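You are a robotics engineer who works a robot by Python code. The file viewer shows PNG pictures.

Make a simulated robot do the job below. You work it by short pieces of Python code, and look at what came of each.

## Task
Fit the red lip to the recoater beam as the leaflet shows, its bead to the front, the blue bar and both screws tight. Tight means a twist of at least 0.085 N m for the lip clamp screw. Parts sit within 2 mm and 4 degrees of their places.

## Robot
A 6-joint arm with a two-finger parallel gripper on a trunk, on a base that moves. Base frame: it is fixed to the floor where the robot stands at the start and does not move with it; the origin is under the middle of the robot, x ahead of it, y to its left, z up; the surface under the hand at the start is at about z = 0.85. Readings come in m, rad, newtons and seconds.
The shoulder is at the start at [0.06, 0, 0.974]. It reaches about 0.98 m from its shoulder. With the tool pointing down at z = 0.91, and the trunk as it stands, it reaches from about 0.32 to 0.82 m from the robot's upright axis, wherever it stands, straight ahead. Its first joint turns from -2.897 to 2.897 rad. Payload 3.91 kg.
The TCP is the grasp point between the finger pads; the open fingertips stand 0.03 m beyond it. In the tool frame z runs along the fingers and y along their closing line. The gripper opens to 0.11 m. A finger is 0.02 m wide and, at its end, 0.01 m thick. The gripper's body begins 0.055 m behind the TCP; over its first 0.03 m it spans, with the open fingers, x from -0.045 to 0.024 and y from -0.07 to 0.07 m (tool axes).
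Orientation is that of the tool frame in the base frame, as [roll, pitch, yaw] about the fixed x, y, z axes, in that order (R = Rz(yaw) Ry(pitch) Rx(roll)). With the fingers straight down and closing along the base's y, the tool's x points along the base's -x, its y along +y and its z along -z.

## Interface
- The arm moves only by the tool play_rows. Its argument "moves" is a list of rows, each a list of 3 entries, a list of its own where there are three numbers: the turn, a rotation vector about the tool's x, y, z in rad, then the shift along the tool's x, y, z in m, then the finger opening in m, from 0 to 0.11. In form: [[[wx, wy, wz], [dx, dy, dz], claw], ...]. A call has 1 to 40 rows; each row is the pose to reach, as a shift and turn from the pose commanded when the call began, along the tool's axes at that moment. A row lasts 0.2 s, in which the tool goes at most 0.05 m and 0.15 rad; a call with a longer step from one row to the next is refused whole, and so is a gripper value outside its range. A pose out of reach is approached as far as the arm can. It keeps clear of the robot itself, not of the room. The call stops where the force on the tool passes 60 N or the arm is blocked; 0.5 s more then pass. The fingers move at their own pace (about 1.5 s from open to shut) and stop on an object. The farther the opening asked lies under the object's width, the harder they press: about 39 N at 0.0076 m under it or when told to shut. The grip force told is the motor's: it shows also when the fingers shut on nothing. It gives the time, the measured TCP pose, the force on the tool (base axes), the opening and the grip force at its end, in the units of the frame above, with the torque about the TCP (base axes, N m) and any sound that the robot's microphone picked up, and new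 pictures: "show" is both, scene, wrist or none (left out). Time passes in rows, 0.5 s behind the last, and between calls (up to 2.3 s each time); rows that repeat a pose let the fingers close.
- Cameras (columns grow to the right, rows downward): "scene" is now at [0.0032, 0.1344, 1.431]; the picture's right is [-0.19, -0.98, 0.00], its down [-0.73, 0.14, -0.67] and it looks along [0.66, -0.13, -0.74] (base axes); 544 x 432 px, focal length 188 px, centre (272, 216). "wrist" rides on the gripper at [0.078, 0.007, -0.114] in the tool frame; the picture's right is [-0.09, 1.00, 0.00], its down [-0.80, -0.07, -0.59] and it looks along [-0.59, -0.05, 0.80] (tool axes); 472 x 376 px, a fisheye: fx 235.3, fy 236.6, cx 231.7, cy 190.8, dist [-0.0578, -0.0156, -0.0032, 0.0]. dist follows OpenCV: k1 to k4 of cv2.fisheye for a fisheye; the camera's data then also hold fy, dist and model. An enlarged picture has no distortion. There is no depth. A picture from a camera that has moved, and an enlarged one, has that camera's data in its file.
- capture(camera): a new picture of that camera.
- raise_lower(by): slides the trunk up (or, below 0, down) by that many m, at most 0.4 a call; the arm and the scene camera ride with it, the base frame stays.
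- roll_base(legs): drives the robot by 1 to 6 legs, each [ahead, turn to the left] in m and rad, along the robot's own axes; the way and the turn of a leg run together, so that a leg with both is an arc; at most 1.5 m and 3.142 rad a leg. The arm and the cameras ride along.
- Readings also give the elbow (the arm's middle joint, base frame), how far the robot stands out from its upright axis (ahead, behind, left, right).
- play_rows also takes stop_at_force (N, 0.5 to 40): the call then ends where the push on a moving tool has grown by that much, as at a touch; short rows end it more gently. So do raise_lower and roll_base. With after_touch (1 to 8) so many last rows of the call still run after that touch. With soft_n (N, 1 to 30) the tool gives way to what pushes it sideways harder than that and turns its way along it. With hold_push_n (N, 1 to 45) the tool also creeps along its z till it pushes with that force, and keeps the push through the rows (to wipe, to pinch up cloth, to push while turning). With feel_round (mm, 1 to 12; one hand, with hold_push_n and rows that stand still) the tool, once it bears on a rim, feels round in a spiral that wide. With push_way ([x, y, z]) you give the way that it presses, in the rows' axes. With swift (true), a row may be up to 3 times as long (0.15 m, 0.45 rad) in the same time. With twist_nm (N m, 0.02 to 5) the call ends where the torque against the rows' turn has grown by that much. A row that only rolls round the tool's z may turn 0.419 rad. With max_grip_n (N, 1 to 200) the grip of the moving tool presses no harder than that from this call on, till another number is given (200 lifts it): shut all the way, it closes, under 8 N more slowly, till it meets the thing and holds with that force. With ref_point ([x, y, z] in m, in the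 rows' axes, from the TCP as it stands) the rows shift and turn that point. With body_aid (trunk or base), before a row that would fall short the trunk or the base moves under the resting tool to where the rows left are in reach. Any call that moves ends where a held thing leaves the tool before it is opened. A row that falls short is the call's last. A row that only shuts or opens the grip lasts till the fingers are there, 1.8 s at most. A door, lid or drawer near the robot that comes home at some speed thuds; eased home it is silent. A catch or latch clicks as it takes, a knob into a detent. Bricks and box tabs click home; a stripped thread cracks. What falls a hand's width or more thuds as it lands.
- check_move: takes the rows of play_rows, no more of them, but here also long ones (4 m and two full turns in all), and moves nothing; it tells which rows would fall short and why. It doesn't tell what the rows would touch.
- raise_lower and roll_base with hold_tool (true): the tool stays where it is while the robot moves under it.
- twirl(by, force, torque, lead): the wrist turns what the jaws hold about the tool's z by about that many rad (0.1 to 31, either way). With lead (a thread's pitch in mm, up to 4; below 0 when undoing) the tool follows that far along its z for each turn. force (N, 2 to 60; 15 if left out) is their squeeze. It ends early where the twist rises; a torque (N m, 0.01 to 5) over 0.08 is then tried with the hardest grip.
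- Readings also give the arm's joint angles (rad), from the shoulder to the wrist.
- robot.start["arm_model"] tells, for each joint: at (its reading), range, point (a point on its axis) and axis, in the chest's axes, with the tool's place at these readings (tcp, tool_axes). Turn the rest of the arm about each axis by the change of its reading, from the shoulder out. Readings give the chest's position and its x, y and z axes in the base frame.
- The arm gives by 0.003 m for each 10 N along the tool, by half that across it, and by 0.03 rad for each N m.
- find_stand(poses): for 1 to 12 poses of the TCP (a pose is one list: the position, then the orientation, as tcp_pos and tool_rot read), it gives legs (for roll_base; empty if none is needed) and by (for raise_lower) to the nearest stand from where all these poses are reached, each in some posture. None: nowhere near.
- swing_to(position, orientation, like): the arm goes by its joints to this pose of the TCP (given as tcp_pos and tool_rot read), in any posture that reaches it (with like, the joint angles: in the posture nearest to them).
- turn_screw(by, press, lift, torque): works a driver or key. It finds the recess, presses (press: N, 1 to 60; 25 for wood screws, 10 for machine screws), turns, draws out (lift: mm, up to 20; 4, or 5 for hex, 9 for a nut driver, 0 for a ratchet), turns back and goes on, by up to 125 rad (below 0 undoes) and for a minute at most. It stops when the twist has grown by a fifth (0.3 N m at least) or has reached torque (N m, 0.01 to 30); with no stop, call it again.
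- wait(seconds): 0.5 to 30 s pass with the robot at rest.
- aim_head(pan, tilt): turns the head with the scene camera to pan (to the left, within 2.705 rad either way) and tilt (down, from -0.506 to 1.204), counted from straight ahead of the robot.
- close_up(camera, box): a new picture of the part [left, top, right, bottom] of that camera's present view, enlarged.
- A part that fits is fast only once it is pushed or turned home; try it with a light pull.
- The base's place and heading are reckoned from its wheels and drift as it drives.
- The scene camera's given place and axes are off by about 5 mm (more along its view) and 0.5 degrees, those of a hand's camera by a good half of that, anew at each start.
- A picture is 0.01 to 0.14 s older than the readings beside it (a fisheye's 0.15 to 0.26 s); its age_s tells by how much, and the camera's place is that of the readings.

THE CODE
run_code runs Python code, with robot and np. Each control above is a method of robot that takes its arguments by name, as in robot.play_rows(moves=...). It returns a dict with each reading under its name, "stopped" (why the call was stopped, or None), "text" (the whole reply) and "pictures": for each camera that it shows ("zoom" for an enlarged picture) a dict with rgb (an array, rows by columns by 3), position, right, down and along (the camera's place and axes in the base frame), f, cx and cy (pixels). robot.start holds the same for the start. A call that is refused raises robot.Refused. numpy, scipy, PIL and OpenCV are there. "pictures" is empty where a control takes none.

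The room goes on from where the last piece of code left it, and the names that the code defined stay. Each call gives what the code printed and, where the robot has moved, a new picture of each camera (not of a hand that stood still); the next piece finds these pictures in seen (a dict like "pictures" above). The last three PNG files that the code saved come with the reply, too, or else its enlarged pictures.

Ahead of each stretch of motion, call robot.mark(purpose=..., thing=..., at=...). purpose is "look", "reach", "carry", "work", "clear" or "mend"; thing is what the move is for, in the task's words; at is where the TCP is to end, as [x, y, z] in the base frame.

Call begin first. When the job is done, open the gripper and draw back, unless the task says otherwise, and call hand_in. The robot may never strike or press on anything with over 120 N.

Request:
begin()

```text
The code runs in /workdir/runs/start0.
t: 0.0
tcp_pos: [0.4288, 0.0137, 1.2258]
tool_rot: [3.141, 0.0, -3.14]
ft_force: [1.0, -0.4, -0.2]
moment: [-0.02, 0.02, -0.01]
gripper_width: 0.1104
grip_force: 0.0
joint angles: [-0.037, -0.089, 0.0, 1.609, 0.0, 1.621, 0.037]
elbow: [0.0597, -0.0023, 1.3749]
trunk travel left (down, up): [-0.399, 0.211]
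robot x, y, heading: [0.0025, -0.004, 0.002]
stands out: [0.474, 0.26, 0.263, 0.263]
chest position: [-0.0013, -0.0002, 0.9728]
chest axes: [[1.0, 0.0, 0.0], [0.0, 1.0, 0.0], [0.0, 0.0, 1.0]]
head pan, tilt: [-0.195, 0.84]
at 0 s; pictures: scene, wrist
```

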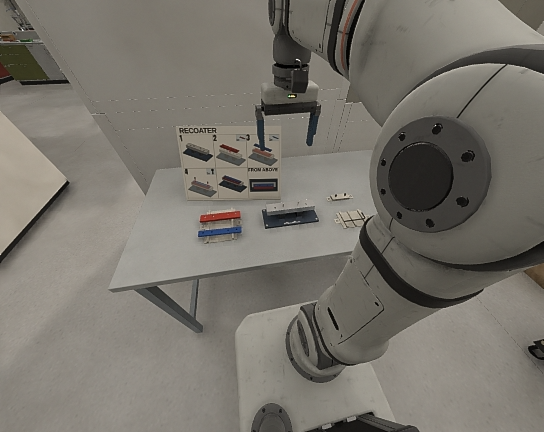

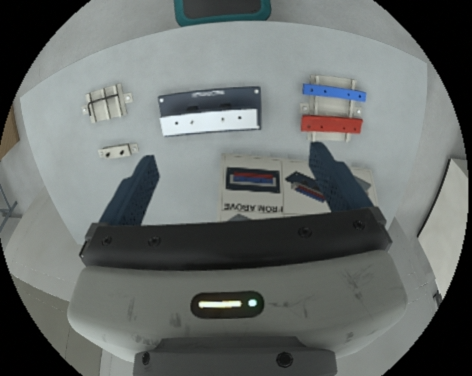

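```python
print(robot.start.keys())
print(robot.start["arm_model"])
r=robot.close_up(camera="scene", box=[172,120,290,205])
print(r["text"])
z=r["pictures"]["zoom"]; print({k:(v if k!='rgb' else v.shape) for k,v in z.items()})
r=robot.close_up(camera="scene", box=[178,128,236,172])
r=robot.close_up(camera="scene", box=[228,128,286,172])
```

```text
dict_keys(['stopped', 'text', 't', 'tcp_pos', 'tool_rot', 'ft_force', 'moment', 'gripper_width', 'grip_force', 'joint angles', 'elbow', 'trunk travel left (down, up)', 'robot x, y, heading', 'stands out', 'chest position', 'chest axes', 'head pan, tilt', 'pictures', 'arm_model'])
{'at': [-0.03718, -0.08971, 0.0, 1.60919, -0.00017, 1.62211, 0.03735], 'range': [[-2.86234, 2.86234], [-1.46608, 2.05949], [0.0, 0.0], [0.03491, 2.56563], [-2.86234, 2.86234], [-2.00713, 2.00713], [-3.00197, 3.00197]], 'point': [[0.06, 0.0, -0.1598], [0.06, 0.0, 0.0002], [0.0492, -0.0004, 0.1197], [0.0618, 0.0, 0.4019], [0.178, 0.0044, 0.4458], [0.4291, 0.0137, 0.4587], [0.4291, 0.0137, 0.3887]], 'axis': [[0.0, 0.0, -1.0], [-0.0371, 0.9993, 0.0], [0.0, 0.0, 0.0], [-0.0371, 0.9993, 0.0], [0.998, 0.0371, 0.0514], [-0.0371, 0.9993, -0.0001], [0.0001, -0.0001, -1.0]], 'slides': [False, False, False, False, False, False, False], 'tcp': [0.4291, 0.0137, 0.2537], 'tool_axes': [[-1.0, 0.0002, -0.0001], [0.0002, 1.0, -0.0001], [0.0001, -0.0001, -1.0]]}
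4.61 times; it has an f, cx and cy of its own
{'position': array([0.0032, 0.1344, 1.431 ]), 'right': array([-0.1935, -0.9811,  0.    ]), 'down': array([-0.73  ,  0.1439, -0.6682]), 'along': array([ 0.6555, -0.1293, -0.744 ]), 'f': 868.4, 'cx': 461.0, 'cy': 462.6, 'age_s': 0.041, 'rgb': (432, 544, 3)}
at 0 s; pictures: 002_zoom.png, 003_zoom.png, 004_zoom.png
```

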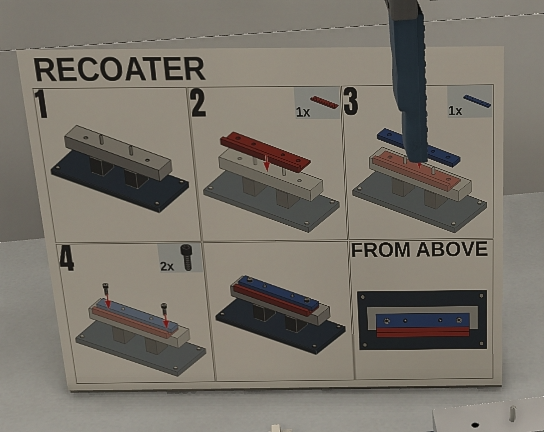

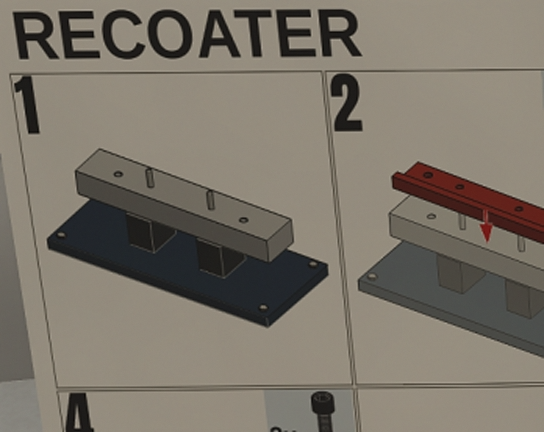

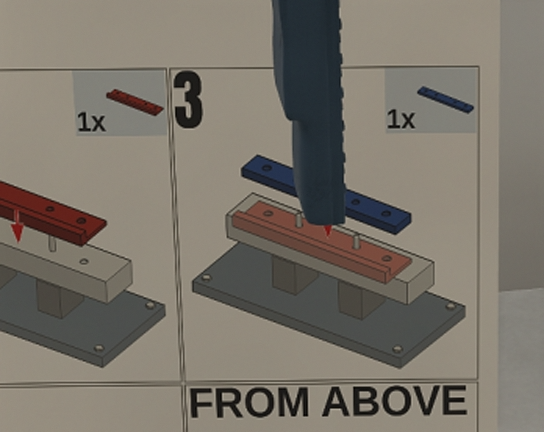

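```python
r=robot.close_up(camera="scene", box=[210,134,252,168])
r=robot.close_up(camera="scene", box=[180,164,250,202])
r=robot.close_up(camera="scene", box=[242,166,284,200])
```

```text
at 0 s; pictures: 005_zoom.png, 006_zoom.png, 007_zoom.png
```

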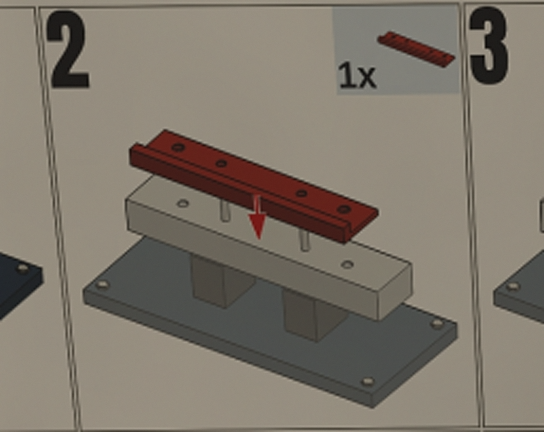

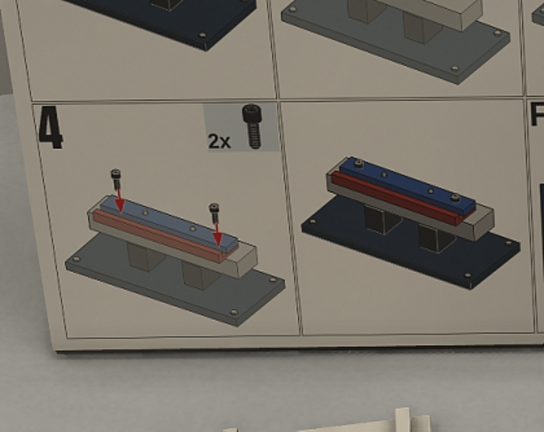

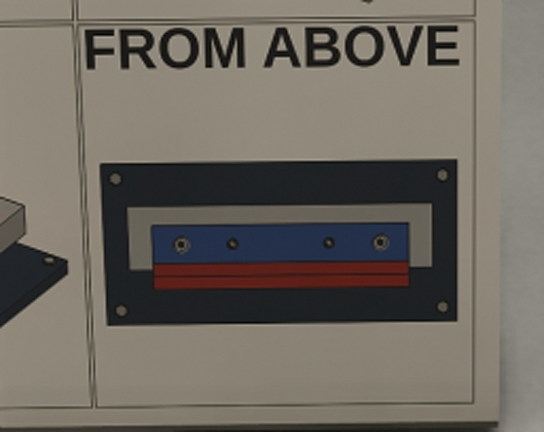

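```python
Z={}
for k,b in dict(rack=[190,200,250,248],beam=[258,190,324,240],tools=[322,185,382,235]).items():
    r=robot.close_up(camera="scene", box=b); Z[k]=r["pictures"]["zoom"]; print(k,r['text'],{a:Z[k][a] for a in ('f','cx','cy')})
```

```text
rack 9.00 times; it has an f, cx and cy of its own {'f': 1695.2, 'cx': 740.0, 'cy': 144.0}
beam 8.24 times; it has an f, cx and cy of its own {'f': 1552.5, 'cx': 115.4, 'cy': 224.2}
tools 8.64 times; it has an f, cx and cy of its own {'f': 1627.4, 'cx': -419.2, 'cy': 267.8}
at 0 s; pictures: 008_zoom.png, 009_zoom.png, 010_zoom.png
```

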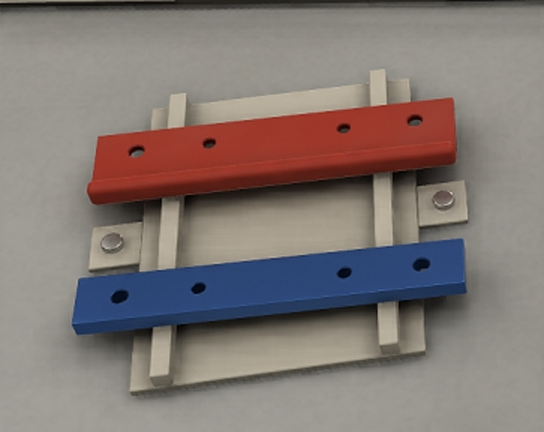

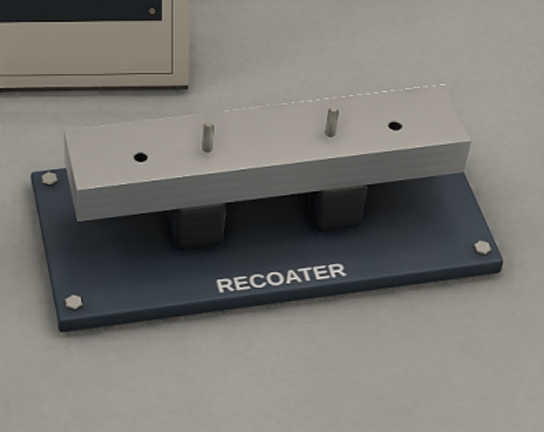

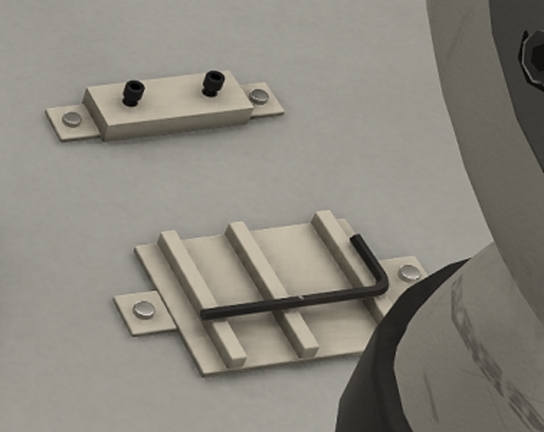

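```python
W={}
for k,b in dict(rack=[290,68,380,148],beam=[150,70,270,150],tools=[70,75,160,165]).items():
    r=robot.close_up(camera="wrist", box=b); W[k]=r["pictures"]["zoom"]; print(k,r['text'],{a:W[k][a] for a in W[k] if a!='rgb'},W[k]['rgb'].shape)
print({a:v for a,v in robot.start['pictures']['wrist'].items() if a!='rgb'})
```

```text
rack 3.12 times; it has an f, cx and cy of its own {'position': array([0.3499, 0.0197, 1.3411]), 'right': array([ 0.0875,  0.9962, -0.0013]), 'down': array([ 0.8012, -0.0695,  0.5944]), 'along': array([ 0.592 , -0.0531, -0.8042]), 'f': 734.4, 'cx': -189.3, 'cy': 577.0, 'age_s': 0.224} (472, 472, 3)
beam 3.35 times; it has an f, cx and cy of its own {'position': array([0.3499, 0.0197, 1.3411]), 'right': array([ 0.0875,  0.9962, -0.0013]), 'down': array([ 0.8012, -0.0695,  0.5944]), 'along': array([ 0.592 , -0.0531, -0.8042]), 'f': 788.8, 'cx': 326.0, 'cy': 544.7, 'age_s': 0.224} (472, 472, 3)
tools 2.87 times; it has an f, cx and cy of its own {'position': array([0.3499, 0.0197, 1.3411]), 'right': array([ 0.0875,  0.9962, -0.0013]), 'down': array([ 0.8012, -0.0695,  0.5944]), 'along': array([ 0.592 , -0.0531, -0.8042]), 'f': 674.8, 'cx': 686.4, 'cy': 518.8, 'age_s': 0.224} (472, 472, 3)
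{'position': array([0.3499, 0.0197, 1.3411]), 'right': array([ 0.0875,  0.9962, -0.0013]), 'down': array([ 0.8012, -0.0695,  0.5944]), 'along': array([ 0.592 , -0.0531, -0.8042]), 'f': 235.3, 'cx': 231.7, 'cy': 190.8, 'fy': 236.6, 'dist': array([-0.0578, -0.0156, -0.0032,  0.    ]), 'model': 'fisheye', 'age_s': 0.224}
at 0 s; pictures: 011_zoom.png, 012_zoom.png, 013_zoom.png
```

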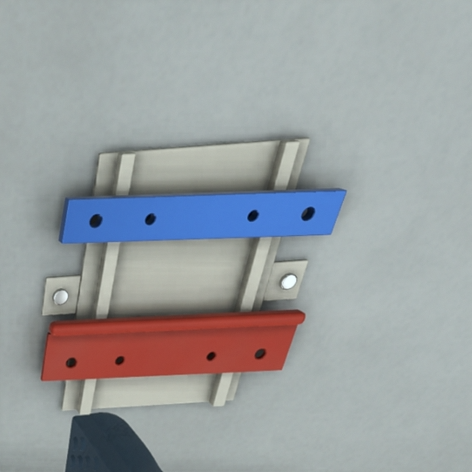

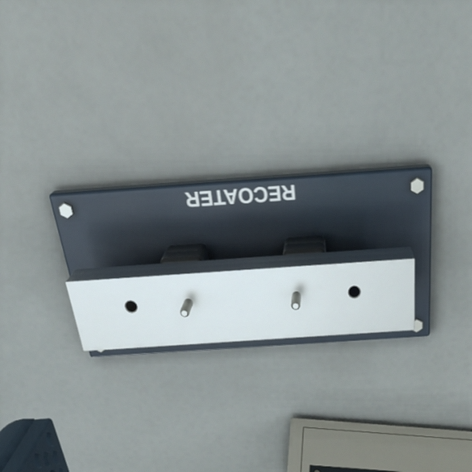

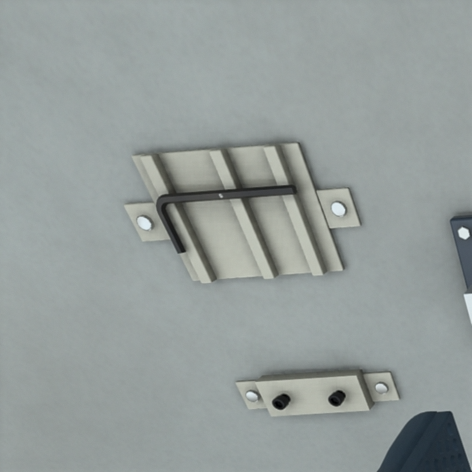

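```python
import cv2
from PIL import Image
from scipy.spatial.transform import Rotation as Rot
np.set_printoptions(precision=4,suppress=True)
def ray(p,uv):
    u,v=uv
    if p.get('model')=='fisheye':
        K=np.array([[p['f'],0,p['cx']],[0,p['fy'],p['cy']],[0,0,1.]])
        xy=cv2.fisheye.undistortPoints(np.array([[[u,v]]],float),K,np.array(p['dist'],float))[0,0]
    else: xy=[(u-p['cx'])/p['f'],(v-p['cy'])/p['f']]
    d=xy[0]*np.array(p['right'])+xy[1]*np.array(p['down'])+np.array(p['along'])
    return np.array(p['position'],float),d/np.linalg.norm(d)
def tri(obs):
    A=np.zeros((3,3));b=np.zeros(3);R=[ray(p,uv) for p,uv in obs]
    for o,d in R:
        M=np.eye(3)-np.outer(d,d);A+=M;b+=M@o
    X=np.linalg.solve(A,b)
    return X,[np.linalg.norm(np.cross(X-o,d)) for o,d in R]
def onz(p,uv,z):
    o,d=ray(p,uv);return o+d*(z-o[2])/d[2]
def proj(p,X):
    d=np.array(X)-p['position'];c=np.array([d@p['right'],d@p['down'],d@p['along']])
    if p.get('model')=='fisheye':
        r=np.hypot(c[0],c[1]);th=np.arctan2(r,c[2]);k=p['dist']
        td=th*(1+k[0]*th**2+k[1]*th**4+k[2]*th**6+k[3]*th**8)
        return np.array([p['cx']+p['f']*td*c[0]/r,p['cy']+p['fy']*td*c[1]/r])
    return np.array([p['cx']+p['f']*c[0]/c[2],p['cy']+p['f']*c[1]/c[2]])
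for n,k,a,b in [('red hL','rack',(136.5,151.5),(260,354)),('red pL','rack',(209,143),(211,356)),('red pR','rack',(343.5,128),(119.5,360)),('red hR','rack',(415,120.5),(71,362.5)),
 ('blue hL','rack',(120,296.5),(308,213.5)),('blue pL','rack',(198.5,288),(253,215.5)),('blue pR','rack',(344,272.5),(150,219)),('blue hR','rack',(421.5,264),(95.5,220.5)),
 ('rackboltL','rack',(111.5,242),(289,282)),('rackboltR','rack',(443,199),(60,297)),
 ('beam hL','beam',(140.5,157),(354,292)),('beam hR','beam',(395,126),(131.5,306.5)),('pinL top','beam',(208,126),(295.5,306.5)),('pinR top','beam',(333,110),(184,313.5)),
 ('pinL bot','beam',(208,150),(296,290)),('pinR bot','beam',(331,135),(189,300)),
 ('beam FL','beam',(75,191),(414,259)),('beam FR','beam',(471,141),(66,282)),('beam BL','beam',(64,130),(414,331)),('beam BR','beam',(446,84),(83,351)),
 ('boltFL','beam',(73,301),(417,186)),('boltFR','beam',(483,246),(65,211)),
 ('screwL','tools',(135,87),(336,399)),('screwR','tools',(214,77),(280,403)),('keyend','tools',(203,314),(295,189)),('keytip','tools',(355,237),(181,251))]:
    X,e=tri([(Z[k],a),(W[k],b)]);print(n,X,np.round(e,4))
```

```text
red hL [0.5439 0.2985 0.869 ] [0.0021 0.0021]
red pL [0.5423 0.2668 0.8695] [0.0022 0.0022]
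red pR [0.5396 0.2076 0.8699] [0.0023 0.0023]
red hR [0.5385 0.176  0.8697] [0.0021 0.0021]
blue hL [0.4591 0.3005 0.8741] [0.002 0.002]
blue pL [0.4574 0.2691 0.874 ] [0.002 0.002]
blue pR [0.4542 0.2102 0.8738] [0.0022 0.0022]
blue hR [0.452  0.1784 0.8745] [0.0021 0.0021]
rackboltL [0.5022 0.31   0.8589] [0.0021 0.0021]
rackboltR [0.4989 0.1676 0.8591] [0.0024 0.0024]
beam hL [0.4954 0.0235 0.9155] [0.002 0.002]
beam hR [ 0.4921 -0.0985  0.9163] [0.0018 0.0018]
pinL top [ 0.4955 -0.008   0.9297] [0.0019 0.0019]
pinR top [ 0.4934 -0.0672  0.9312] [0.002 0.002]
pinL bot [ 0.4903 -0.0074  0.9194] [0.002 0.002]
pinR bot [ 0.491  -0.0665  0.9174] [0.0016 0.0016]
beam FL [0.4814 0.0567 0.9137] [0.0022 0.0022]
beam FR [ 0.4758 -0.1304  0.9163] [0.0018 0.0018]
beam BL [0.5206 0.0553 0.9146] [0.0018 0.0018]
beam BR [ 0.5146 -0.1316  0.917 ] [0.0018 0.0018]
boltFL [0.4557 0.0631 0.8669] [0.0023 0.0023]
boltFR [ 0.4506 -0.1363  0.8686] [0.0021 0.0021]
screwL [ 0.5545 -0.2611  0.8809] [0.0015 0.0015]
screwR [ 0.5538 -0.3038  0.8812] [0.0018 0.0018]
keyend [ 0.4142 -0.2341  0.8722] [0.0018 0.0018]
keytip [ 0.4436 -0.3244  0.874 ] [0.0022 0.0022]
at 0 s; pictures: none, as the robot has not moved
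```

```python
P0=dict(rhL=[0.5439,0.2985,0.869],rpL=[0.5423,0.2668,0.8695],rpR=[0.5396,0.2076,0.8699],rhR=[0.5385,0.176,0.8697],
 bhL=[0.4591,0.3005,0.8741],bpL=[0.4574,0.2691,0.874],bpR=[0.4542,0.2102,0.8738],bhR=[0.452,0.1784,0.8745],
 mhL=[0.4954,0.0235,0.9155],mhR=[0.4921,-0.0985,0.9163],pinL=[0.4955,-0.008,0.9297],pinR=[0.4934,-0.0672,0.9312],
 sL=[0.5545,-0.2611,0.8809],sR=[0.5538,-0.3038,0.8812])
P0={k:np.array(v) for k,v in P0.items()}
def zoom_at(cam,X,h,base=None):
    if base is None: base=robot.capture(camera=cam)['pictures'][cam]
    u,v=proj(base,X);H,Wd=base['rgb'].shape[:2]
    b=[int(max(0,u-h)),int(max(0,v-h)),int(min(Wd,u+h)),int(min(H,v+h))]
    return robot.close_up(camera=cam,box=b)['pictures']['zoom']
def save(name,ims,scale=1):
    ims=[i['rgb'] if isinstance(i,dict) else i for i in ims]
    H=max(i.shape[0] for i in ims)
    a=np.hstack([np.pad(i,((0,H-i.shape[0]),(0,0),(0,0))) for i in ims]).astype(np.uint8)
    if scale!=1:a=cv2.resize(a,None,fx=scale,fy=scale,interpolation=cv2.INTER_CUBIC)
    Image.fromarray(a).save(name)
c=robot.capture(camera='wrist');print(c.keys(), c['text'])
bw=c['pictures']['wrist'];bs=robot.capture(camera='scene')['pictures']['scene']
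V0={k:zoom_at('wrist',X,18,bw) for k,X in P0.items()}
S0={k:zoom_at('scene',X,18,bs) for k,X in P0.items()}
print({k:v['f'] for k,v in V0.items()})
F0=[robot.close_up(camera='wrist',box=b)['pictures']['zoom'] for b in ([115,145,175,205],[295,132,355,192])]
save('a.png',F0)
save('b.png',[V0['rpL'],V0['pinL'],V0['sL']])
save('c.png',[S0['rhR'],S0['pinL'],S0['sL']])
print(robot.start['tcp_pos'],robot.start['tool_rot'])
```

```text
dict_keys(['stopped', 'text', 'taken', 'pictures']) taken
{'rhL': 1760.8, 'rpL': 1760.8, 'rpR': 1760.8, 'rhR': 1760.8, 'bhL': 1507.8, 'bpL': 1657.9, 'bpR': 1760.8, 'bhR': 1760.8, 'mhL': 1760.8, 'mhR': 1760.8, 'pinL': 1760.8, 'pinR': 1760.8, 'sL': 1760.8, 'sR': 1760.8}
[0.4288, 0.0137, 1.2258] [3.141, 0.0, -3.14]
at 0 s; pictures: a.png, b.png, c.png
```

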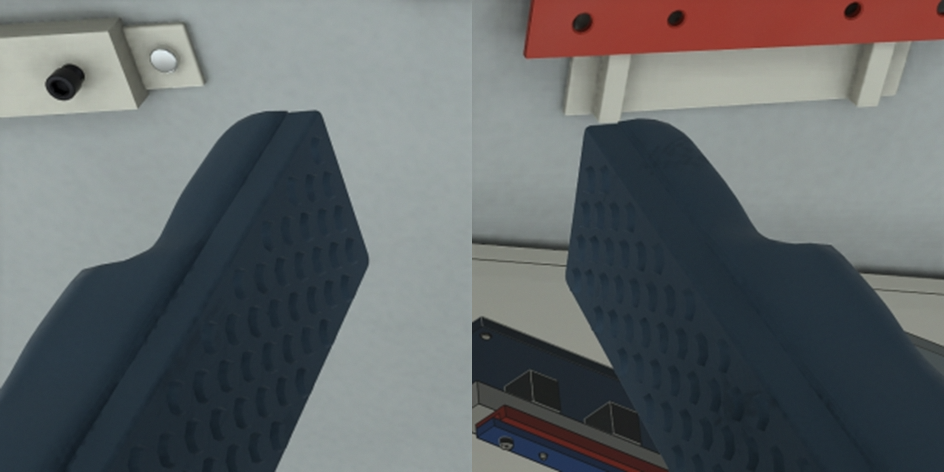

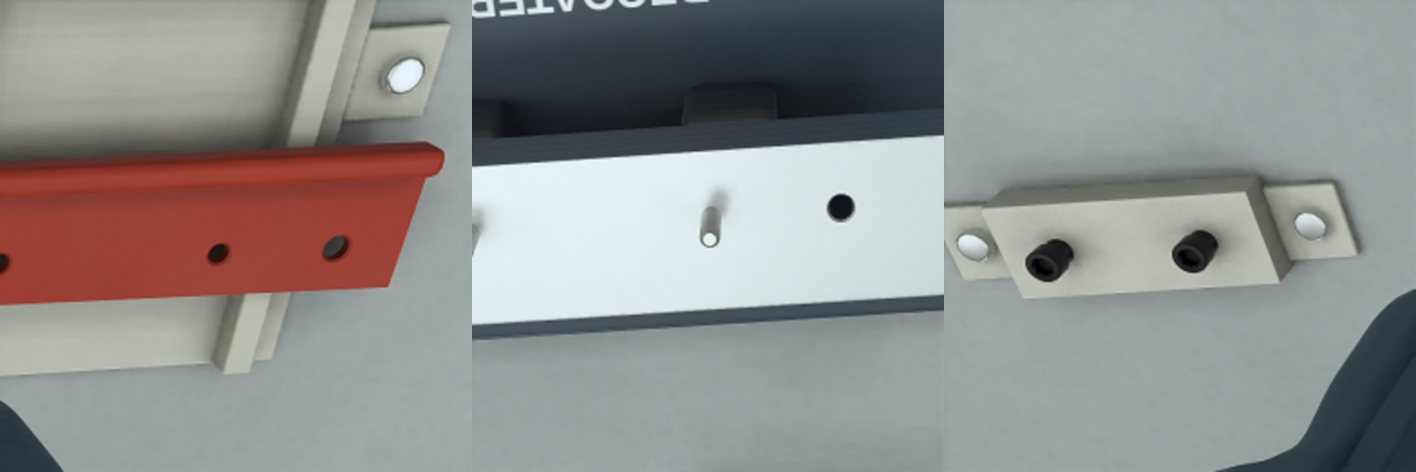

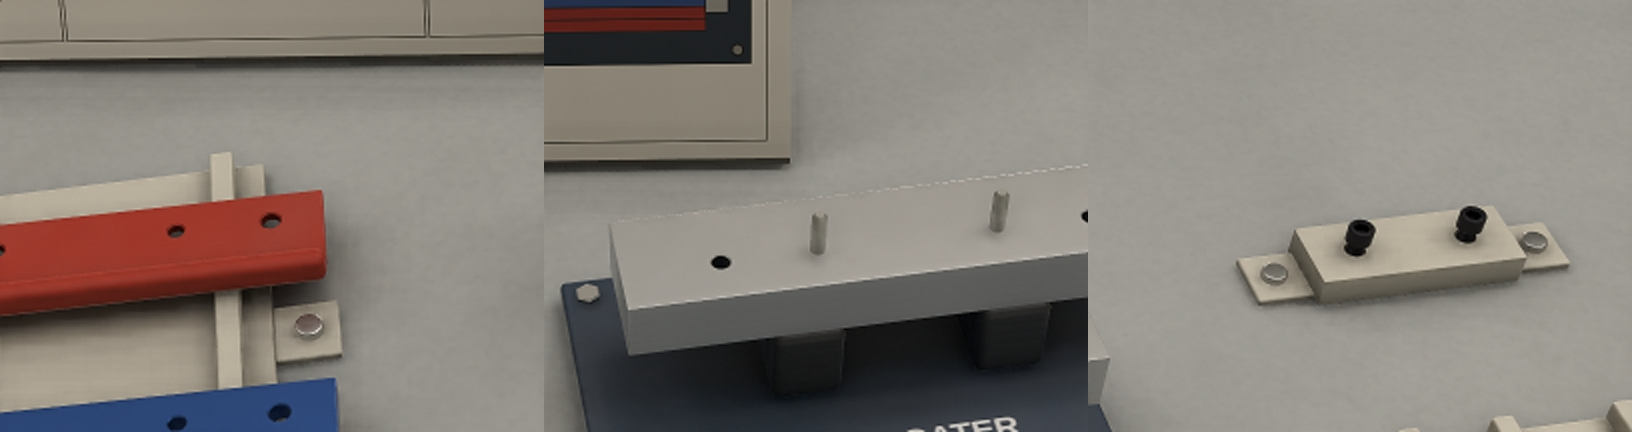

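```python
L=robot.close_up(camera="scene", box=[172,120,290,205])['pictures']['zoom']
bl=onz(L,(68,390),0.85);br=onz(L,(502,386),0.85);print(bl,br)
e=(br-bl)/np.linalg.norm(br-bl)
for uv,b in (((17,51),bl),((503,49),br)):
    o,d=ray(L,uv);t=((b-o)@e)/(d@e);print(o+t*d)
for z in (1.05,1.08,1.1,1.12):
    a,b=onz(L,(17,51),z),onz(L,(503,49),z);print(a,b,np.linalg.norm(a-b),np.linalg.norm(bl-br))
def RT(r): return Rot.from_euler('xyz',r['tool_rot']).as_matrix(),np.array(r['tcp_pos'],float)
R0,p0=RT(robot.start)
for F,pts,y in ((F0[0],[(321,110),(370,262)],-0.0552),(F0[1],[(585-472,126),(565-472,278)],0.0552)):
    for uv in pts:
        o,d=ray(F,uv);o=R0.T@(o-p0);d=R0.T@d
        print(o,o+d*(y-o[1])/d[1])
G=robot.close_up(camera="scene", box=[230,40,350,160])
```

```text
[0.6821 0.3899 0.85  ] [ 0.606  -0.0253  0.85  ]
[0.8299 0.3629 1.11  ]
[ 0.7781 -0.0569  1.099 ]
[0.9844 0.4056 1.05  ] [ 0.8926 -0.0851  1.05  ] 0.4991999077152702 0.4221766819368637
[0.9072 0.3842 1.08  ] [ 0.8225 -0.0678  1.08  ] 0.45989282836761114 0.4221766819368637
[0.8557 0.37   1.1   ] [ 0.7758 -0.0563  1.1   ] 0.4336881088025051 0.4221766819368637
[0.8041 0.3557 1.12  ] [ 0.7292 -0.0448  1.12  ] 0.40748338923739896 0.4221766819368637
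[ 0.0789  0.0062 -0.1153] [ 0.0107 -0.0552  0.0264]
[ 0.0789  0.0062 -0.1153] [-0.0082 -0.0552  0.0262]
[ 0.0789  0.0062 -0.1153] [0.0094 0.0552 0.0297]
[ 0.0789  0.0062 -0.1153] [-0.0098  0.0552  0.0298]
at 0 s; pictures: 046_zoom.png, 047_zoom.png
```

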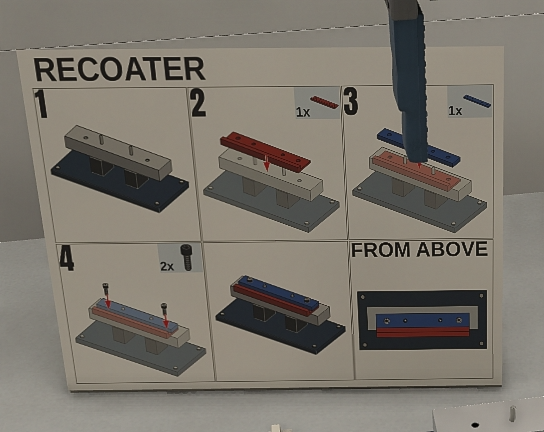

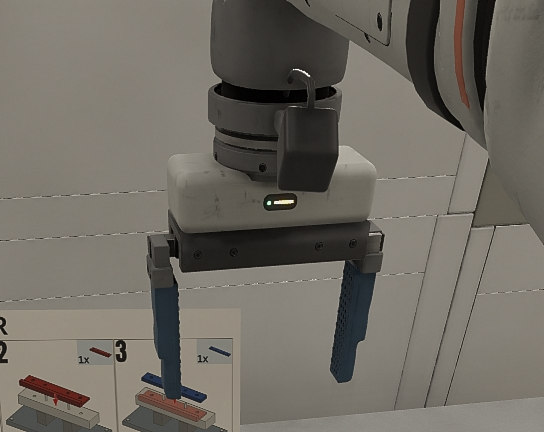

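```python
def Rdown(a):
    a=np.radians(a);return np.array([[np.cos(a),np.sin(a),0],[np.sin(a),-np.cos(a),0],[0,0,-1.]])
CMD=dict(p=np.array([0.4283,0.0133,1.2265]),R=Rdown(180.0),w=0.11)
LOG=[]
def row(p,R,w):
    return [list(map(float,Rot.from_matrix(CMD['R'].T@R).as_rotvec())),list(map(float,CMD['R'].T@(np.array(p)-CMD['p']))),float(w)]
def path(p,R=None,w=None,via=(),v=0.035,om=0.11,nmin=2,wfrac=(0,1)):
    """Bezier through control points via, eased"""
    R=CMD['R'] if R is None else R; w=CMD['w'] if w is None else w
    C=np.array([CMD['p'],*via,p],float)
    from math import comb
    t=np.linspace(0,1,400)[:,None];n=len(C)-1
    B=sum(comb(n,i)*t**i*(1-t)**(n-i)*C[i] for i in range(n+1))
    s=np.r_[0,np.cumsum(np.linalg.norm(np.diff(B,axis=0),axis=1))]
    rv=Rot.from_matrix(CMD['R'].T@R).as_rotvec()
    N=int(max(nmin,np.ceil(1.5*s[-1]/v),np.ceil(1.5*np.linalg.norm(rv)/om)))
    rows=[]
    for i in range(1,N+1):
        u=i/N;e=u*u*(3-2*u)
        q=np.array([np.interp(e*s[-1],s,B[:,k]) for k in range(3)]) if s[-1]>1e-9 else B[-1]
        rows.append(row(q,CMD['R']@Rot.from_rotvec(rv*e).as_matrix(),w if u>wfrac[0] else CMD['w']))
    return rows,np.array(p,float),R,w
def brief(r):
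    print({k:r.get(k) for k in ('stopped','t','tcp_pos','tool_rot','ft_force','moment','gripper_width','grip_force')})
def go(p,R=None,w=None,via=(),v=0.045,om=0.14,nmin=2,wfrac=(0,1),hold=0,**kw):
    rows,p,R,w=path(p,R,w,via,v,om,nmin,wfrac)
    r=robot.play_rows(moves=rows+[rows[-1]]*hold,**kw)
    if r['stopped'] is None: CMD.update(p=p,R=R,w=w)
    else: print('STOPPED - CMD stale')
    LOG.append((dict(CMD),r));print(r['text']);return r
tgt=[0.535,0.237,0.955]
rows,*_=path(tgt,Rdown(87.5),0.055,via=[[0.535,0.237,1.12]],v=0.045,om=0.14)
print(len(rows),robot.check_move(moves=rows)['text'])
robot.mark(purpose="reach",thing="red lip",at=tgt)
r=go(tgt,Rdown(87.5),0.055,via=[[0.535,0.237,1.12]])
```

```text
18 every row is in reach
t: 4.1
tcp_pos: [0.5361, 0.2364, 0.9568]
tool_rot: [-3.139, 0.002, 1.526]
ft_force: [-0.5, 0.4, -0.6]
moment: [-0.03, -0.04, 0.04]
gripper_width: 0.0546
grip_force: 0.1
joint angles: [-0.463, 0.419, 0.0, 1.707, 0.0, 1.018, 2.079]
elbow: [0.2372, 0.0856, 1.3227]
joints allow a turn about the tool's z of: [0.873, -5.061]
trunk travel left (down, up): [-0.399, 0.211]
robot x, y, heading: [0.0025, -0.004, 0.002]
stands out: [0.593, 0.26, 0.34, 0.263]
chest position: [-0.0013, -0.0002, 0.9728]
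chest axes: [[1.0, 0.0, 0.0001], [0.0, 1.0, 0.0001], [-0.0001, -0.0001, 1.0]]
head pan, tilt: [-0.195, 0.84]
at 4 s; pictures: scene, wrist
```

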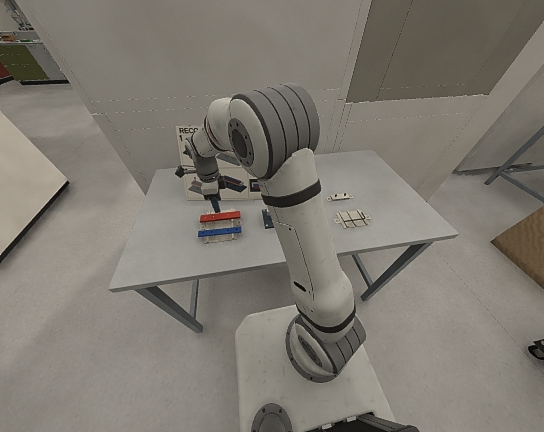

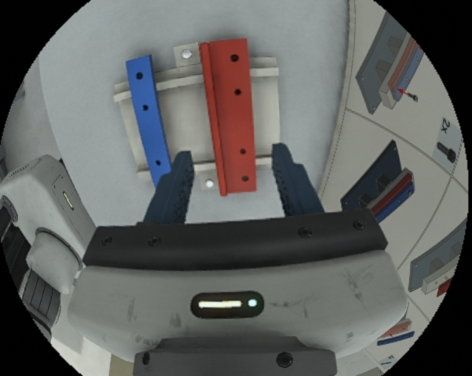

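```python
bw1=robot.capture(camera='wrist')['pictures']['wrist']
print({a:v for a,v in bw1.items() if a!='rgb'})
def camR(p): return np.array([p['right'],p['down'],p['along']],float).T
for rr,b in ((robot.start,bw),(r,bw1)):
    R,p=RT(rr);print(R.T@(b['position']-p));print(R.T@camR(b))
P0['kL']=np.array([0.5022,0.31,0.8589]);P0['kR']=np.array([0.4989,0.1676,0.8591])
V1={k:zoom_at('wrist',P0[k],28,bw1) for k in ('rhL','rpL','rpR','rhR','bhL','bpL','bpR','kL','kR')}
F1=[robot.close_up(camera='wrist',box=b)['pictures']['zoom'] for b in ([155,135,215,195],[252,130,312,190])]
SF1=zoom_at('scene',[0.535,0.237,0.925],18,bs)
save('a.png',F1+[SF1])
save('b.png',[V1['rhL'],V1['rpL'],V1['rpR']])
save('c.png',[V1['bhL'],V1['bpL'],V1['bpR']])
print(SF1['position'],S0['rhL']['position'])
```

```text
{'position': array([0.5477, 0.315 , 1.0705]), 'right': array([ 0.9911, -0.1328, -0.001 ]), 'down': array([-0.1061, -0.7961,  0.5957]), 'along': array([-0.0799, -0.5903, -0.8032]), 'f': 235.3, 'cx': 231.7, 'cy': 190.8, 'fy': 236.6, 'dist': array([-0.0578, -0.0156, -0.0032,  0.    ]), 'model': 'fisheye', 'age_s': 0.232}
[ 0.0789  0.0062 -0.1153]
[[-0.0891 -0.8011 -0.5919]
 [ 0.9961 -0.0704 -0.0545]
 [ 0.0019 -0.5944  0.8042]]
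[ 0.0788  0.0078 -0.1139]
[[-0.0883 -0.8012 -0.5917]
 [ 0.9961 -0.0719 -0.0513]
 [-0.0014 -0.5939  0.8045]]
[0.0031 0.1343 1.431 ] [0.0032 0.1344 1.431 ]
at 4 s; pictures: a.png, b.png, c.png
```

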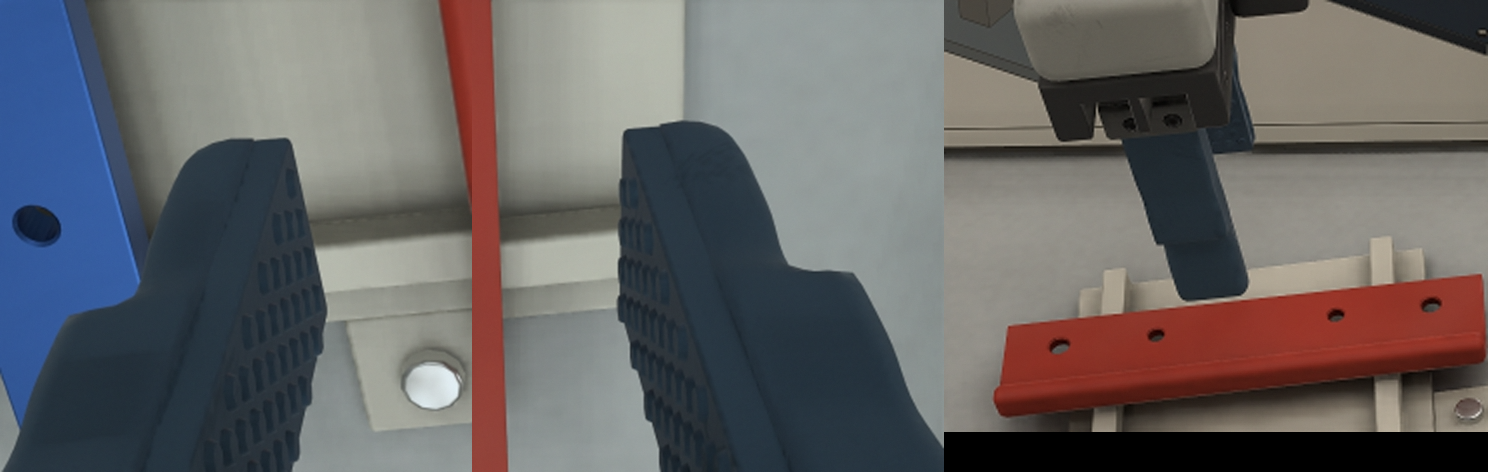

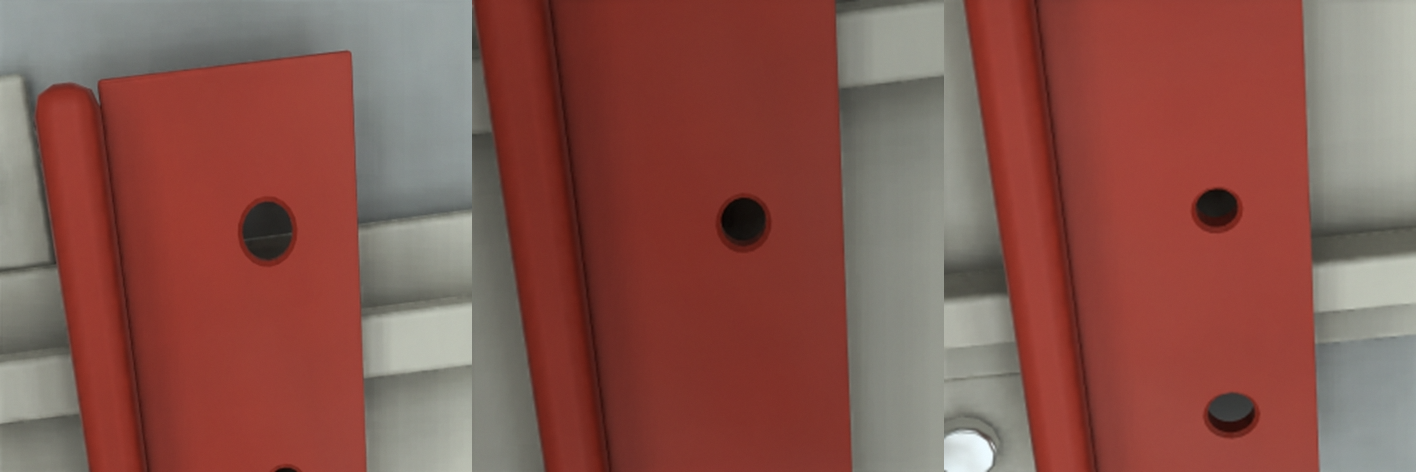

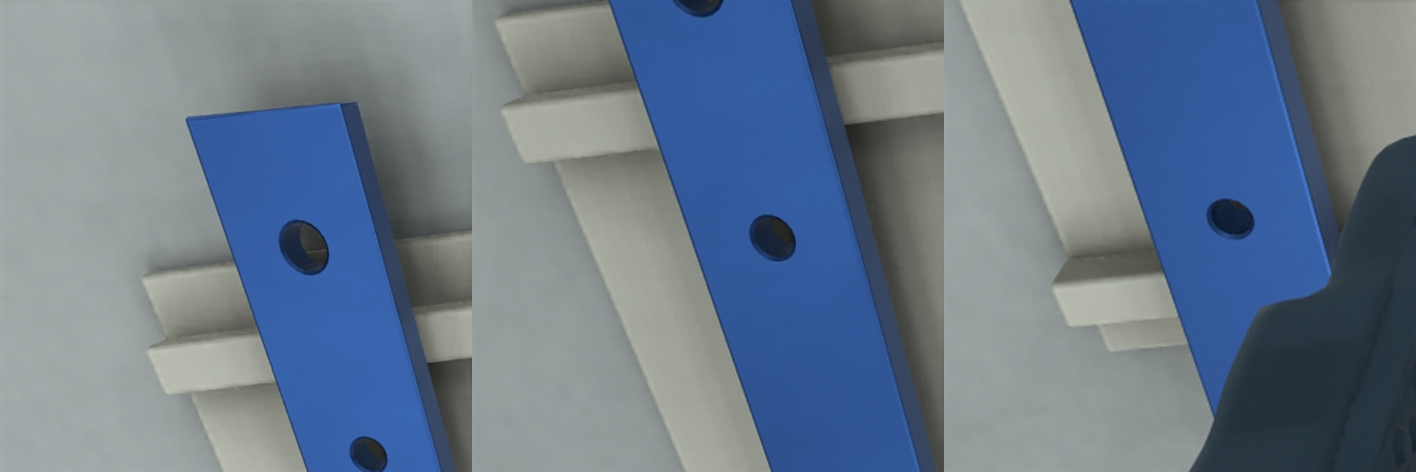

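```python
from scipy import ndimage as ni, optimize as so
def hole(p,uv,rad,frac=0.85,show=None):
    """centre of outer rim of a dark hole near uv"""
    g=ni.gaussian_filter(p['rgb'].astype(float).sum(2),0.8)
    u,v=uv
    sm=ni.gaussian_filter(g,rad*0.5);yy,xx=np.mgrid[:g.shape[0],:g.shape[1]]
    m=np.where((xx-u)**2+(yy-v)**2<(1.3*rad)**2,sm,1e9);v,u=np.unravel_index(m.argmin(),m.shape)
    for it in range(3):
        pts=[]
        for a in np.linspace(0,2*np.pi,72,endpoint=False):
            rr=np.arange(0,1.5*rad,0.25);s=ni.map_coordinates(g,[v+rr*np.sin(a),u+rr*np.cos(a)],order=1)
            bg=np.median(s[rr>1.3*rad]);i=np.where(s<frac*bg)[0]
            if len(i) and i[-1]<len(rr)-2:
                i=i[-1];q=rr[i]+0.25*(frac*bg-s[i])/(s[i+1]-s[i]);pts.append([u+q*np.cos(a),v+q*np.sin(a)])
        pts=np.array(pts,np.float32);E=cv2.fitEllipse(pts)
        for _ in range(2):
            a=np.radians(E[2]);d=(pts-E[0])@np.array([[np.cos(a),-np.sin(a)],[np.sin(a),np.cos(a)]]);e=np.abs(np.hypot(d[:,0]/E[1][0]*2,d[:,1]/E[1][1]*2)-1)
            E=cv2.fitEllipse(pts[e<=max(0.03,np.percentile(e,80))])
        u,v=E[0]
    if show is not None:
        k=4;h=int(rad*1.8);x0,y0=int(u)-h,int(v)-h
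        im=np.pad(p['rgb'],((200,200),(200,200),(0,0)))[y0+200:y0+2*h+200,x0+200:x0+2*h+200];k=160/(2*h)
        im=cv2.resize(im,(160,160),interpolation=cv2.INTER_CUBIC)
        cv2.ellipse(im,(((u-x0+.5)*k-.5,(v-y0+.5)*k-.5),(E[1][0]*k,E[1][1]*k),E[2]),(0,255,0),1);show.append(im)
    return np.array([u,v]),E
def pxrad(p,X,r): return p['f']*r/((np.array(X)-p['position'])@p['along'])
RAD=dict(rh=0.0042,rp=0.0036,bh=0.0042,bp=0.0036,mh=0.0035)
OBS=[] # (cam, pic, name, uv)
for j,(cam,V) in enumerate((('s',S0),('w',V0),('w',V1))):
    sh=[]
    for k in V:
        if k[:2] in RAD:
            p=V[k];uv,E=hole(p,proj(p,P0[k]),pxrad(p,P0[k],RAD[k[:2]])*1.1,show=sh);OBS.append((cam,p,k,uv))
            print(j,k,uv,np.array(E[1])/pxrad(p,P0[k],0.001))
    save(f'{"abc"[j]}.png',sh)
```

```text
0 rhL [270.7531 211.4349] [4.2403 8.1494]
0 rpL [271.9032 214.2527] [4.4776 6.9126]
0 rpR [271.3086 218.224 ] [4.6001 6.6439]
0 rhR [270.1087 219.8175] [5.32  7.836]
0 bhL [272.3156 215.0428] [5.3253 8.5071]
0 bpL [269.77   216.0737] [4.7073 6.8357]
0 bpR [272.7511 219.3183] [4.9553 6.5739]
0 bhR [267.1617 220.0037] [5.5101 7.9349]
0 mhL [272.4763 226.0424] [4.9279 6.8926]
0 mhR [270.5873 216.3158] [4.7913 7.0081]
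1 rhL [214.6366 253.6743] [6.3645 8.9984]
1 rpL [218.2733 253.7927] [5.6133 7.487 ]
1 rpR [221.5105 249.7968] [5.6685 7.2996]
1 rhR [225.4366 243.9101] [6.8132 8.5149]
1 bhL [204.0212 266.3943] [ 6.7856 10.0798]
1 bpL [205.745  257.6651] [5.9301 8.4199]
1 bpR [209.7287 252.4021] [6.1106 8.084 ]
1 bhR [217.1286 255.6407] [7.2941 9.309 ]
1 mhL [232.3961 241.0473] [7.0967 7.3488]
1 mhR [241.0033 246.1194] [6.7358 7.6809]
2 rhL [267.12  231.127] [7.8755 9.2922]
2 rpL [271.2648 222.8052] [6.6544 7.0946]
2 rpR [272.522 209.776] [5.9456 6.651 ]
2 rhR [272.451  206.5885] [6.4552 7.8547]
2 bhL [303.6497 246.9642] [7.2088 9.658 ]
2 bpL [300.2941 237.4812] [5.9595 7.5719]
2 bpR [286.0479 218.5387] [5.4223 6.9993]
at 4 s; pictures: a.png, b.png, c.png
```

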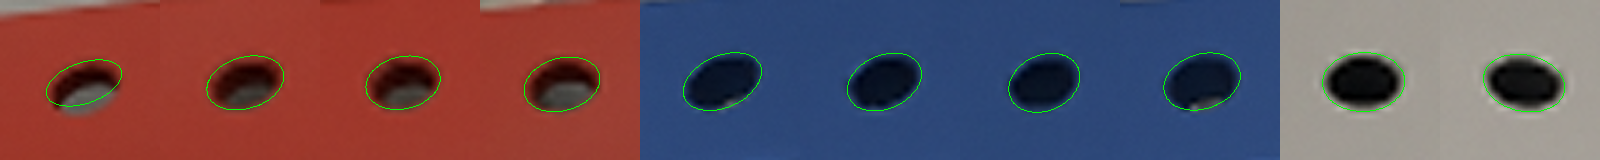

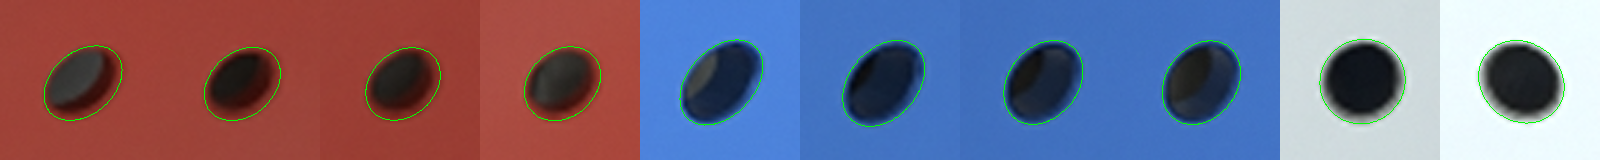

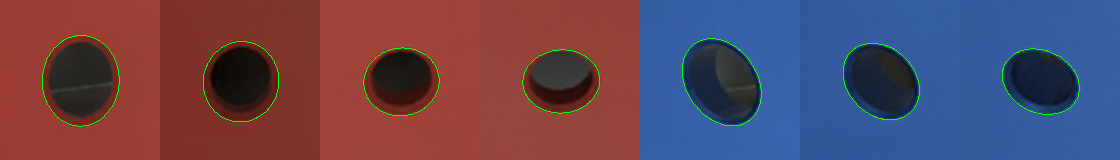

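```python
OBS=[o for i,o in enumerate(OBS) if i!=0]
tn=np.array([0.0783,0.007,-0.1143])
M=(RT(robot.start)[0].T@camR(bw)+RT(r)[0].T@camR(bw1)+Rdown(180).T@camR(bw)*2)/4
Rn=Rot.from_matrix(M).as_matrix();print(Rn)
def toolpose(p):
    R=Rot.from_matrix(camR(p)).as_matrix()@Rn.T;return R,np.array(p['position'])-R@tn
for b in (bw,bw1):
    R,p=toolpose(b);print(p,np.degrees(Rot.from_matrix(R).as_euler('xyz')))
def corr(p,d):
    R=Rot.from_matrix(camR(p)).as_matrix();q=dict(p);q['position']=np.array(p['position'])+R@d[:3]
    R=R@Rot.from_rotvec(d[3:6]).as_matrix();q['right'],q['down'],q['along']=R.T;return q
FO=[(F0[0],(320,110),1,-0.055),(F0[0],(370,262),-1,-0.055),(F0[1],(585-472,126),1,0.055),(F0[1],(565-472,278),-1,0.055),
    (F1[0],(290,138),1,-0.0274),(F1[1],(623-472,129),1,0.0274)]
def BA(OBS,P,extra=None,verbose=True):
    names=sorted({o[2] for o in OBS})
    def res(x):
        dw,ds,fg=x[:6],x[6:12],x[12:14];X=dict(zip(names,x[14:].reshape(-1,3)));o=[]
        for cam,p,k,uv in OBS:
            q=corr(p,dw if cam=='w' else ds);oo,d=ray(q,uv);e=X[k]-oo;o+=list((e-d*(e@d))/0.00015)
        for p,uv,sx,y in FO:
            R,t=toolpose(p);oo,d=ray(corr(p,dw),uv);e=t+R@np.array([sx*fg[0],y,fg[1]])-oo;o+=list((e-d*(e@d))/0.0003)
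        o+=list(dw[:3]/0.003)+list(dw[3:]/0.005)+list(ds[:3]/0.006)+list(ds[3:]/0.009)+[(fg[0]-0.0097)/0.0005,(fg[1]-0.0295)/0.001]
        for g in ('r','b','mh'):
            zz=[X[k][2] for k in names if k.startswith(g) and len(k)==3]
            o+=list((np.array(zz)-np.mean(zz))/0.0001)
        if extra:o+=extra(X)
        return np.array(o)
    x0=np.r_[np.zeros(12),0.0097,0.0295,np.concatenate([P[k] for k in names])]
    s=so.least_squares(res,x0,x_scale=0.001);sd=np.sqrt(np.diag(np.linalg.inv(s.jac.T@s.jac)))
    X=dict(zip(names,s.x[14:].reshape(-1,3)))
    if verbose:
        print('dw',s.x[:6],sd[:6],'\nds',s.x[6:12],'fg',s.x[12:14],'cost',s.cost)
        for i,k in enumerate(names):print(k,X[k],sd[14+3*i:17+3*i])
        print(np.linalg.norm(s.fun[:3*(len(OBS)+len(FO))].reshape(-1,3),axis=1).round(1))
    return s.x[:6],s.x[6:12],X
dw,ds,X=BA(OBS,P0)
```

```text
[[-0.0881 -0.8012 -0.5919]
 [ 0.9961 -0.0704 -0.053 ]
 [ 0.0008 -0.5943  0.8043]]
[0.4282 0.0127 1.2268] [-179.9683    0.0045 -179.9654]
[0.5371 0.2369 0.9563] [-179.9805    0.1012   87.4207]
dw [-0.001  -0.0013  0.0012 -0.006   0.0025  0.0053] [0.0002 0.0006 0.0009 0.0016 0.001  0.0018] 
ds [ 0.      0.0025 -0.0027  0.0005  0.0029  0.0012] fg [0.0095 0.0293] cost 4.051087151383083
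bhL [0.4631 0.3031 0.8679] [0.0003 0.0003 0.001 ]
bhR [0.4556 0.1795 0.8679] [0.0002 0.0003 0.001 ]
bpL [0.4612 0.2712 0.8679] [0.0002 0.0003 0.001 ]
bpR [0.4575 0.2113 0.8679] [0.0002 0.0003 0.001 ]
mhL [0.4987 0.0225 0.9097] [0.0005 0.0002 0.0013]
mhR [ 0.4955 -0.1014  0.9097] [0.0007 0.0003 0.0013]
rhL [0.5482 0.3005 0.8642] [0.0002 0.0002 0.0011]
rhR [0.5428 0.1767 0.8642] [0.0002 0.0002 0.0011]
rpL [0.5468 0.2685 0.8642] [0.0002 0.0002 0.0011]
rpR [0.5442 0.2087 0.8642] [0.0002 0.0002 0.0011]
[0.3 0.3 0.4 0.3 0.4 0.2 0.4 0.1 0.  0.  0.4 0.1 0.1 0.5 0.3 0.3 0.3 0.1
 0.  0.  0.7 0.2 0.5 0.3 0.1 0.1 0.4 0.2 0.6 0.3 0.8 0.7]
at 4 s; pictures: none, as the robot has not moved
```

```python
cw=lambda p:corr(p,dw); cs=lambda p:corr(p,ds)
def frame(a,b):
    c=(a+b)/2;e=(a-b);e[2]=0;e/=np.linalg.norm(e);n=np.array([e[1],-e[0],0]);return c,e,n
def loc(F,Q): return np.array([(Q-F[0])@F[1],(Q-F[0])@F[2],Q[2]])
FR=frame(X['rhL'],X['rhR']);FB=frame(X['bhL'],X['bhR']);FM=frame(X['mhL'],X['mhR'])
for F in (FR,FB,FM):print(F[0],np.degrees(np.arctan2(F[1][1],F[1][0])))
p=cw(V1['rhL'])
print('rear corner',loc(FR,onz(p,(351,51),0.8642)),'flat front corner',loc(FR,onz(p,(99,80),0.8642)))
for z in (0.864,0.867,0.869):print('bead front',loc(FR,onz(p,(37,130),z)),loc(FR,onz(p,(101,130),z)))
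p=cw(V1['bhL'])
print('blue',loc(FB,onz(p,(187,118),0.8679)),loc(FB,onz(p,(341,103),0.8679)),[loc(FB,onz(p,(357,103),z)) for z in (0.862,0.860,0.858)])
a,e=tri([(cw(V0['pinL']),(710.5-472,239.5)),(cs(S0['pinL']),(819.5-544,215))]);print('pin',a,e,loc(FM,a))
for n,k,a,b in [('beam FL','beam',(75,191),(414,259)),('beam FR','beam',(471,141),(66,282)),('beam BL','beam',(64,130),(414,331)),('beam BR','beam',(446,84),(83,351))]:
    Q,e=tri([(cs(Z[k]),a),(cw(W[k]),b)]);print(n,loc(FM,Q),np.round(e,4))
for n,k,a,b in [('rack corner','rack',(131,392),(309,138)),('rail end','rack',(160,377),(291,142)),('screwL','tools',(135,87),(336,399)),('screwR','tools',(214,77),(280,403)),('keyend','tools',(203,314),(295,189)),('keytip','tools',(355,237),(181,251))]:
    Q,e=tri([(cs(Z[k]),a),(cw(W[k]),b)]);print(n,Q,np.round(e,4))
save('a.png',[S0['rhL'],V0['rhL'],V1['rhR']])
save('b.png',[robot.close_up(camera='wrist',box=[335,135,425,245])['pictures']['zoom'],robot.close_up(camera='wrist',box=[345,10,435,120])['pictures']['zoom'],robot.close_up(camera='wrist',box=[420,115,470,175])['pictures']['zoom']])
```

```text
[0.5455 0.2386 0.8642] 87.50664888887758
[0.4594 0.2413 0.8679] 86.55066769839969
[ 0.4971 -0.0395  0.9097] 88.54379206690578
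rear corner [0.0797 0.0119 0.8642] flat front corner [ 0.0798 -0.0196  0.8642]
bead front [ 0.0755 -0.0283  0.864 ] [ 0.0747 -0.0202  0.864 ]
bead front [ 0.0755 -0.0279  0.867 ] [ 0.0748 -0.0199  0.867 ]
bead front [ 0.0755 -0.0277  0.869 ] [ 0.0748 -0.0198  0.869 ]
blue [ 0.0796 -0.0113  0.8679] [0.0797 0.0122 0.8679] [array([0.0795, 0.0125, 0.862 ]), array([0.0795, 0.0119, 0.86  ]), array([0.0795, 0.0112, 0.858 ])]
pin [ 0.498  -0.0094  0.9255] [np.float64(0.00016460757028253554), np.float64(0.0001646075702825695)] [0.0301 0.0001 0.9255]
beam FL [ 0.0951 -0.0148  0.9078] [0.0003 0.0003]
beam FR [-0.0948 -0.0155  0.9089] [0.0002 0.0002]
beam BL [0.0947 0.0249 0.9088] [0.0001 0.0001]
beam BR [-0.0952  0.0239  0.9096] [0.0002 0.0002]
rack corner [0.4262 0.3013 0.8511] [0. 0.]
rail end [0.4263 0.2881 0.8578] [0.0002 0.0002]
screwL [ 0.5599 -0.2678  0.8714] [0.0007 0.0007]
screwR [ 0.5593 -0.3115  0.8713] [0.0004 0.0004]
keyend [ 0.4168 -0.2394  0.863 ] [0.0006 0.0006]
keytip [ 0.4467 -0.3318  0.864 ] [0.0002 0.0002]
at 4 s; pictures: a.png, b.png
```

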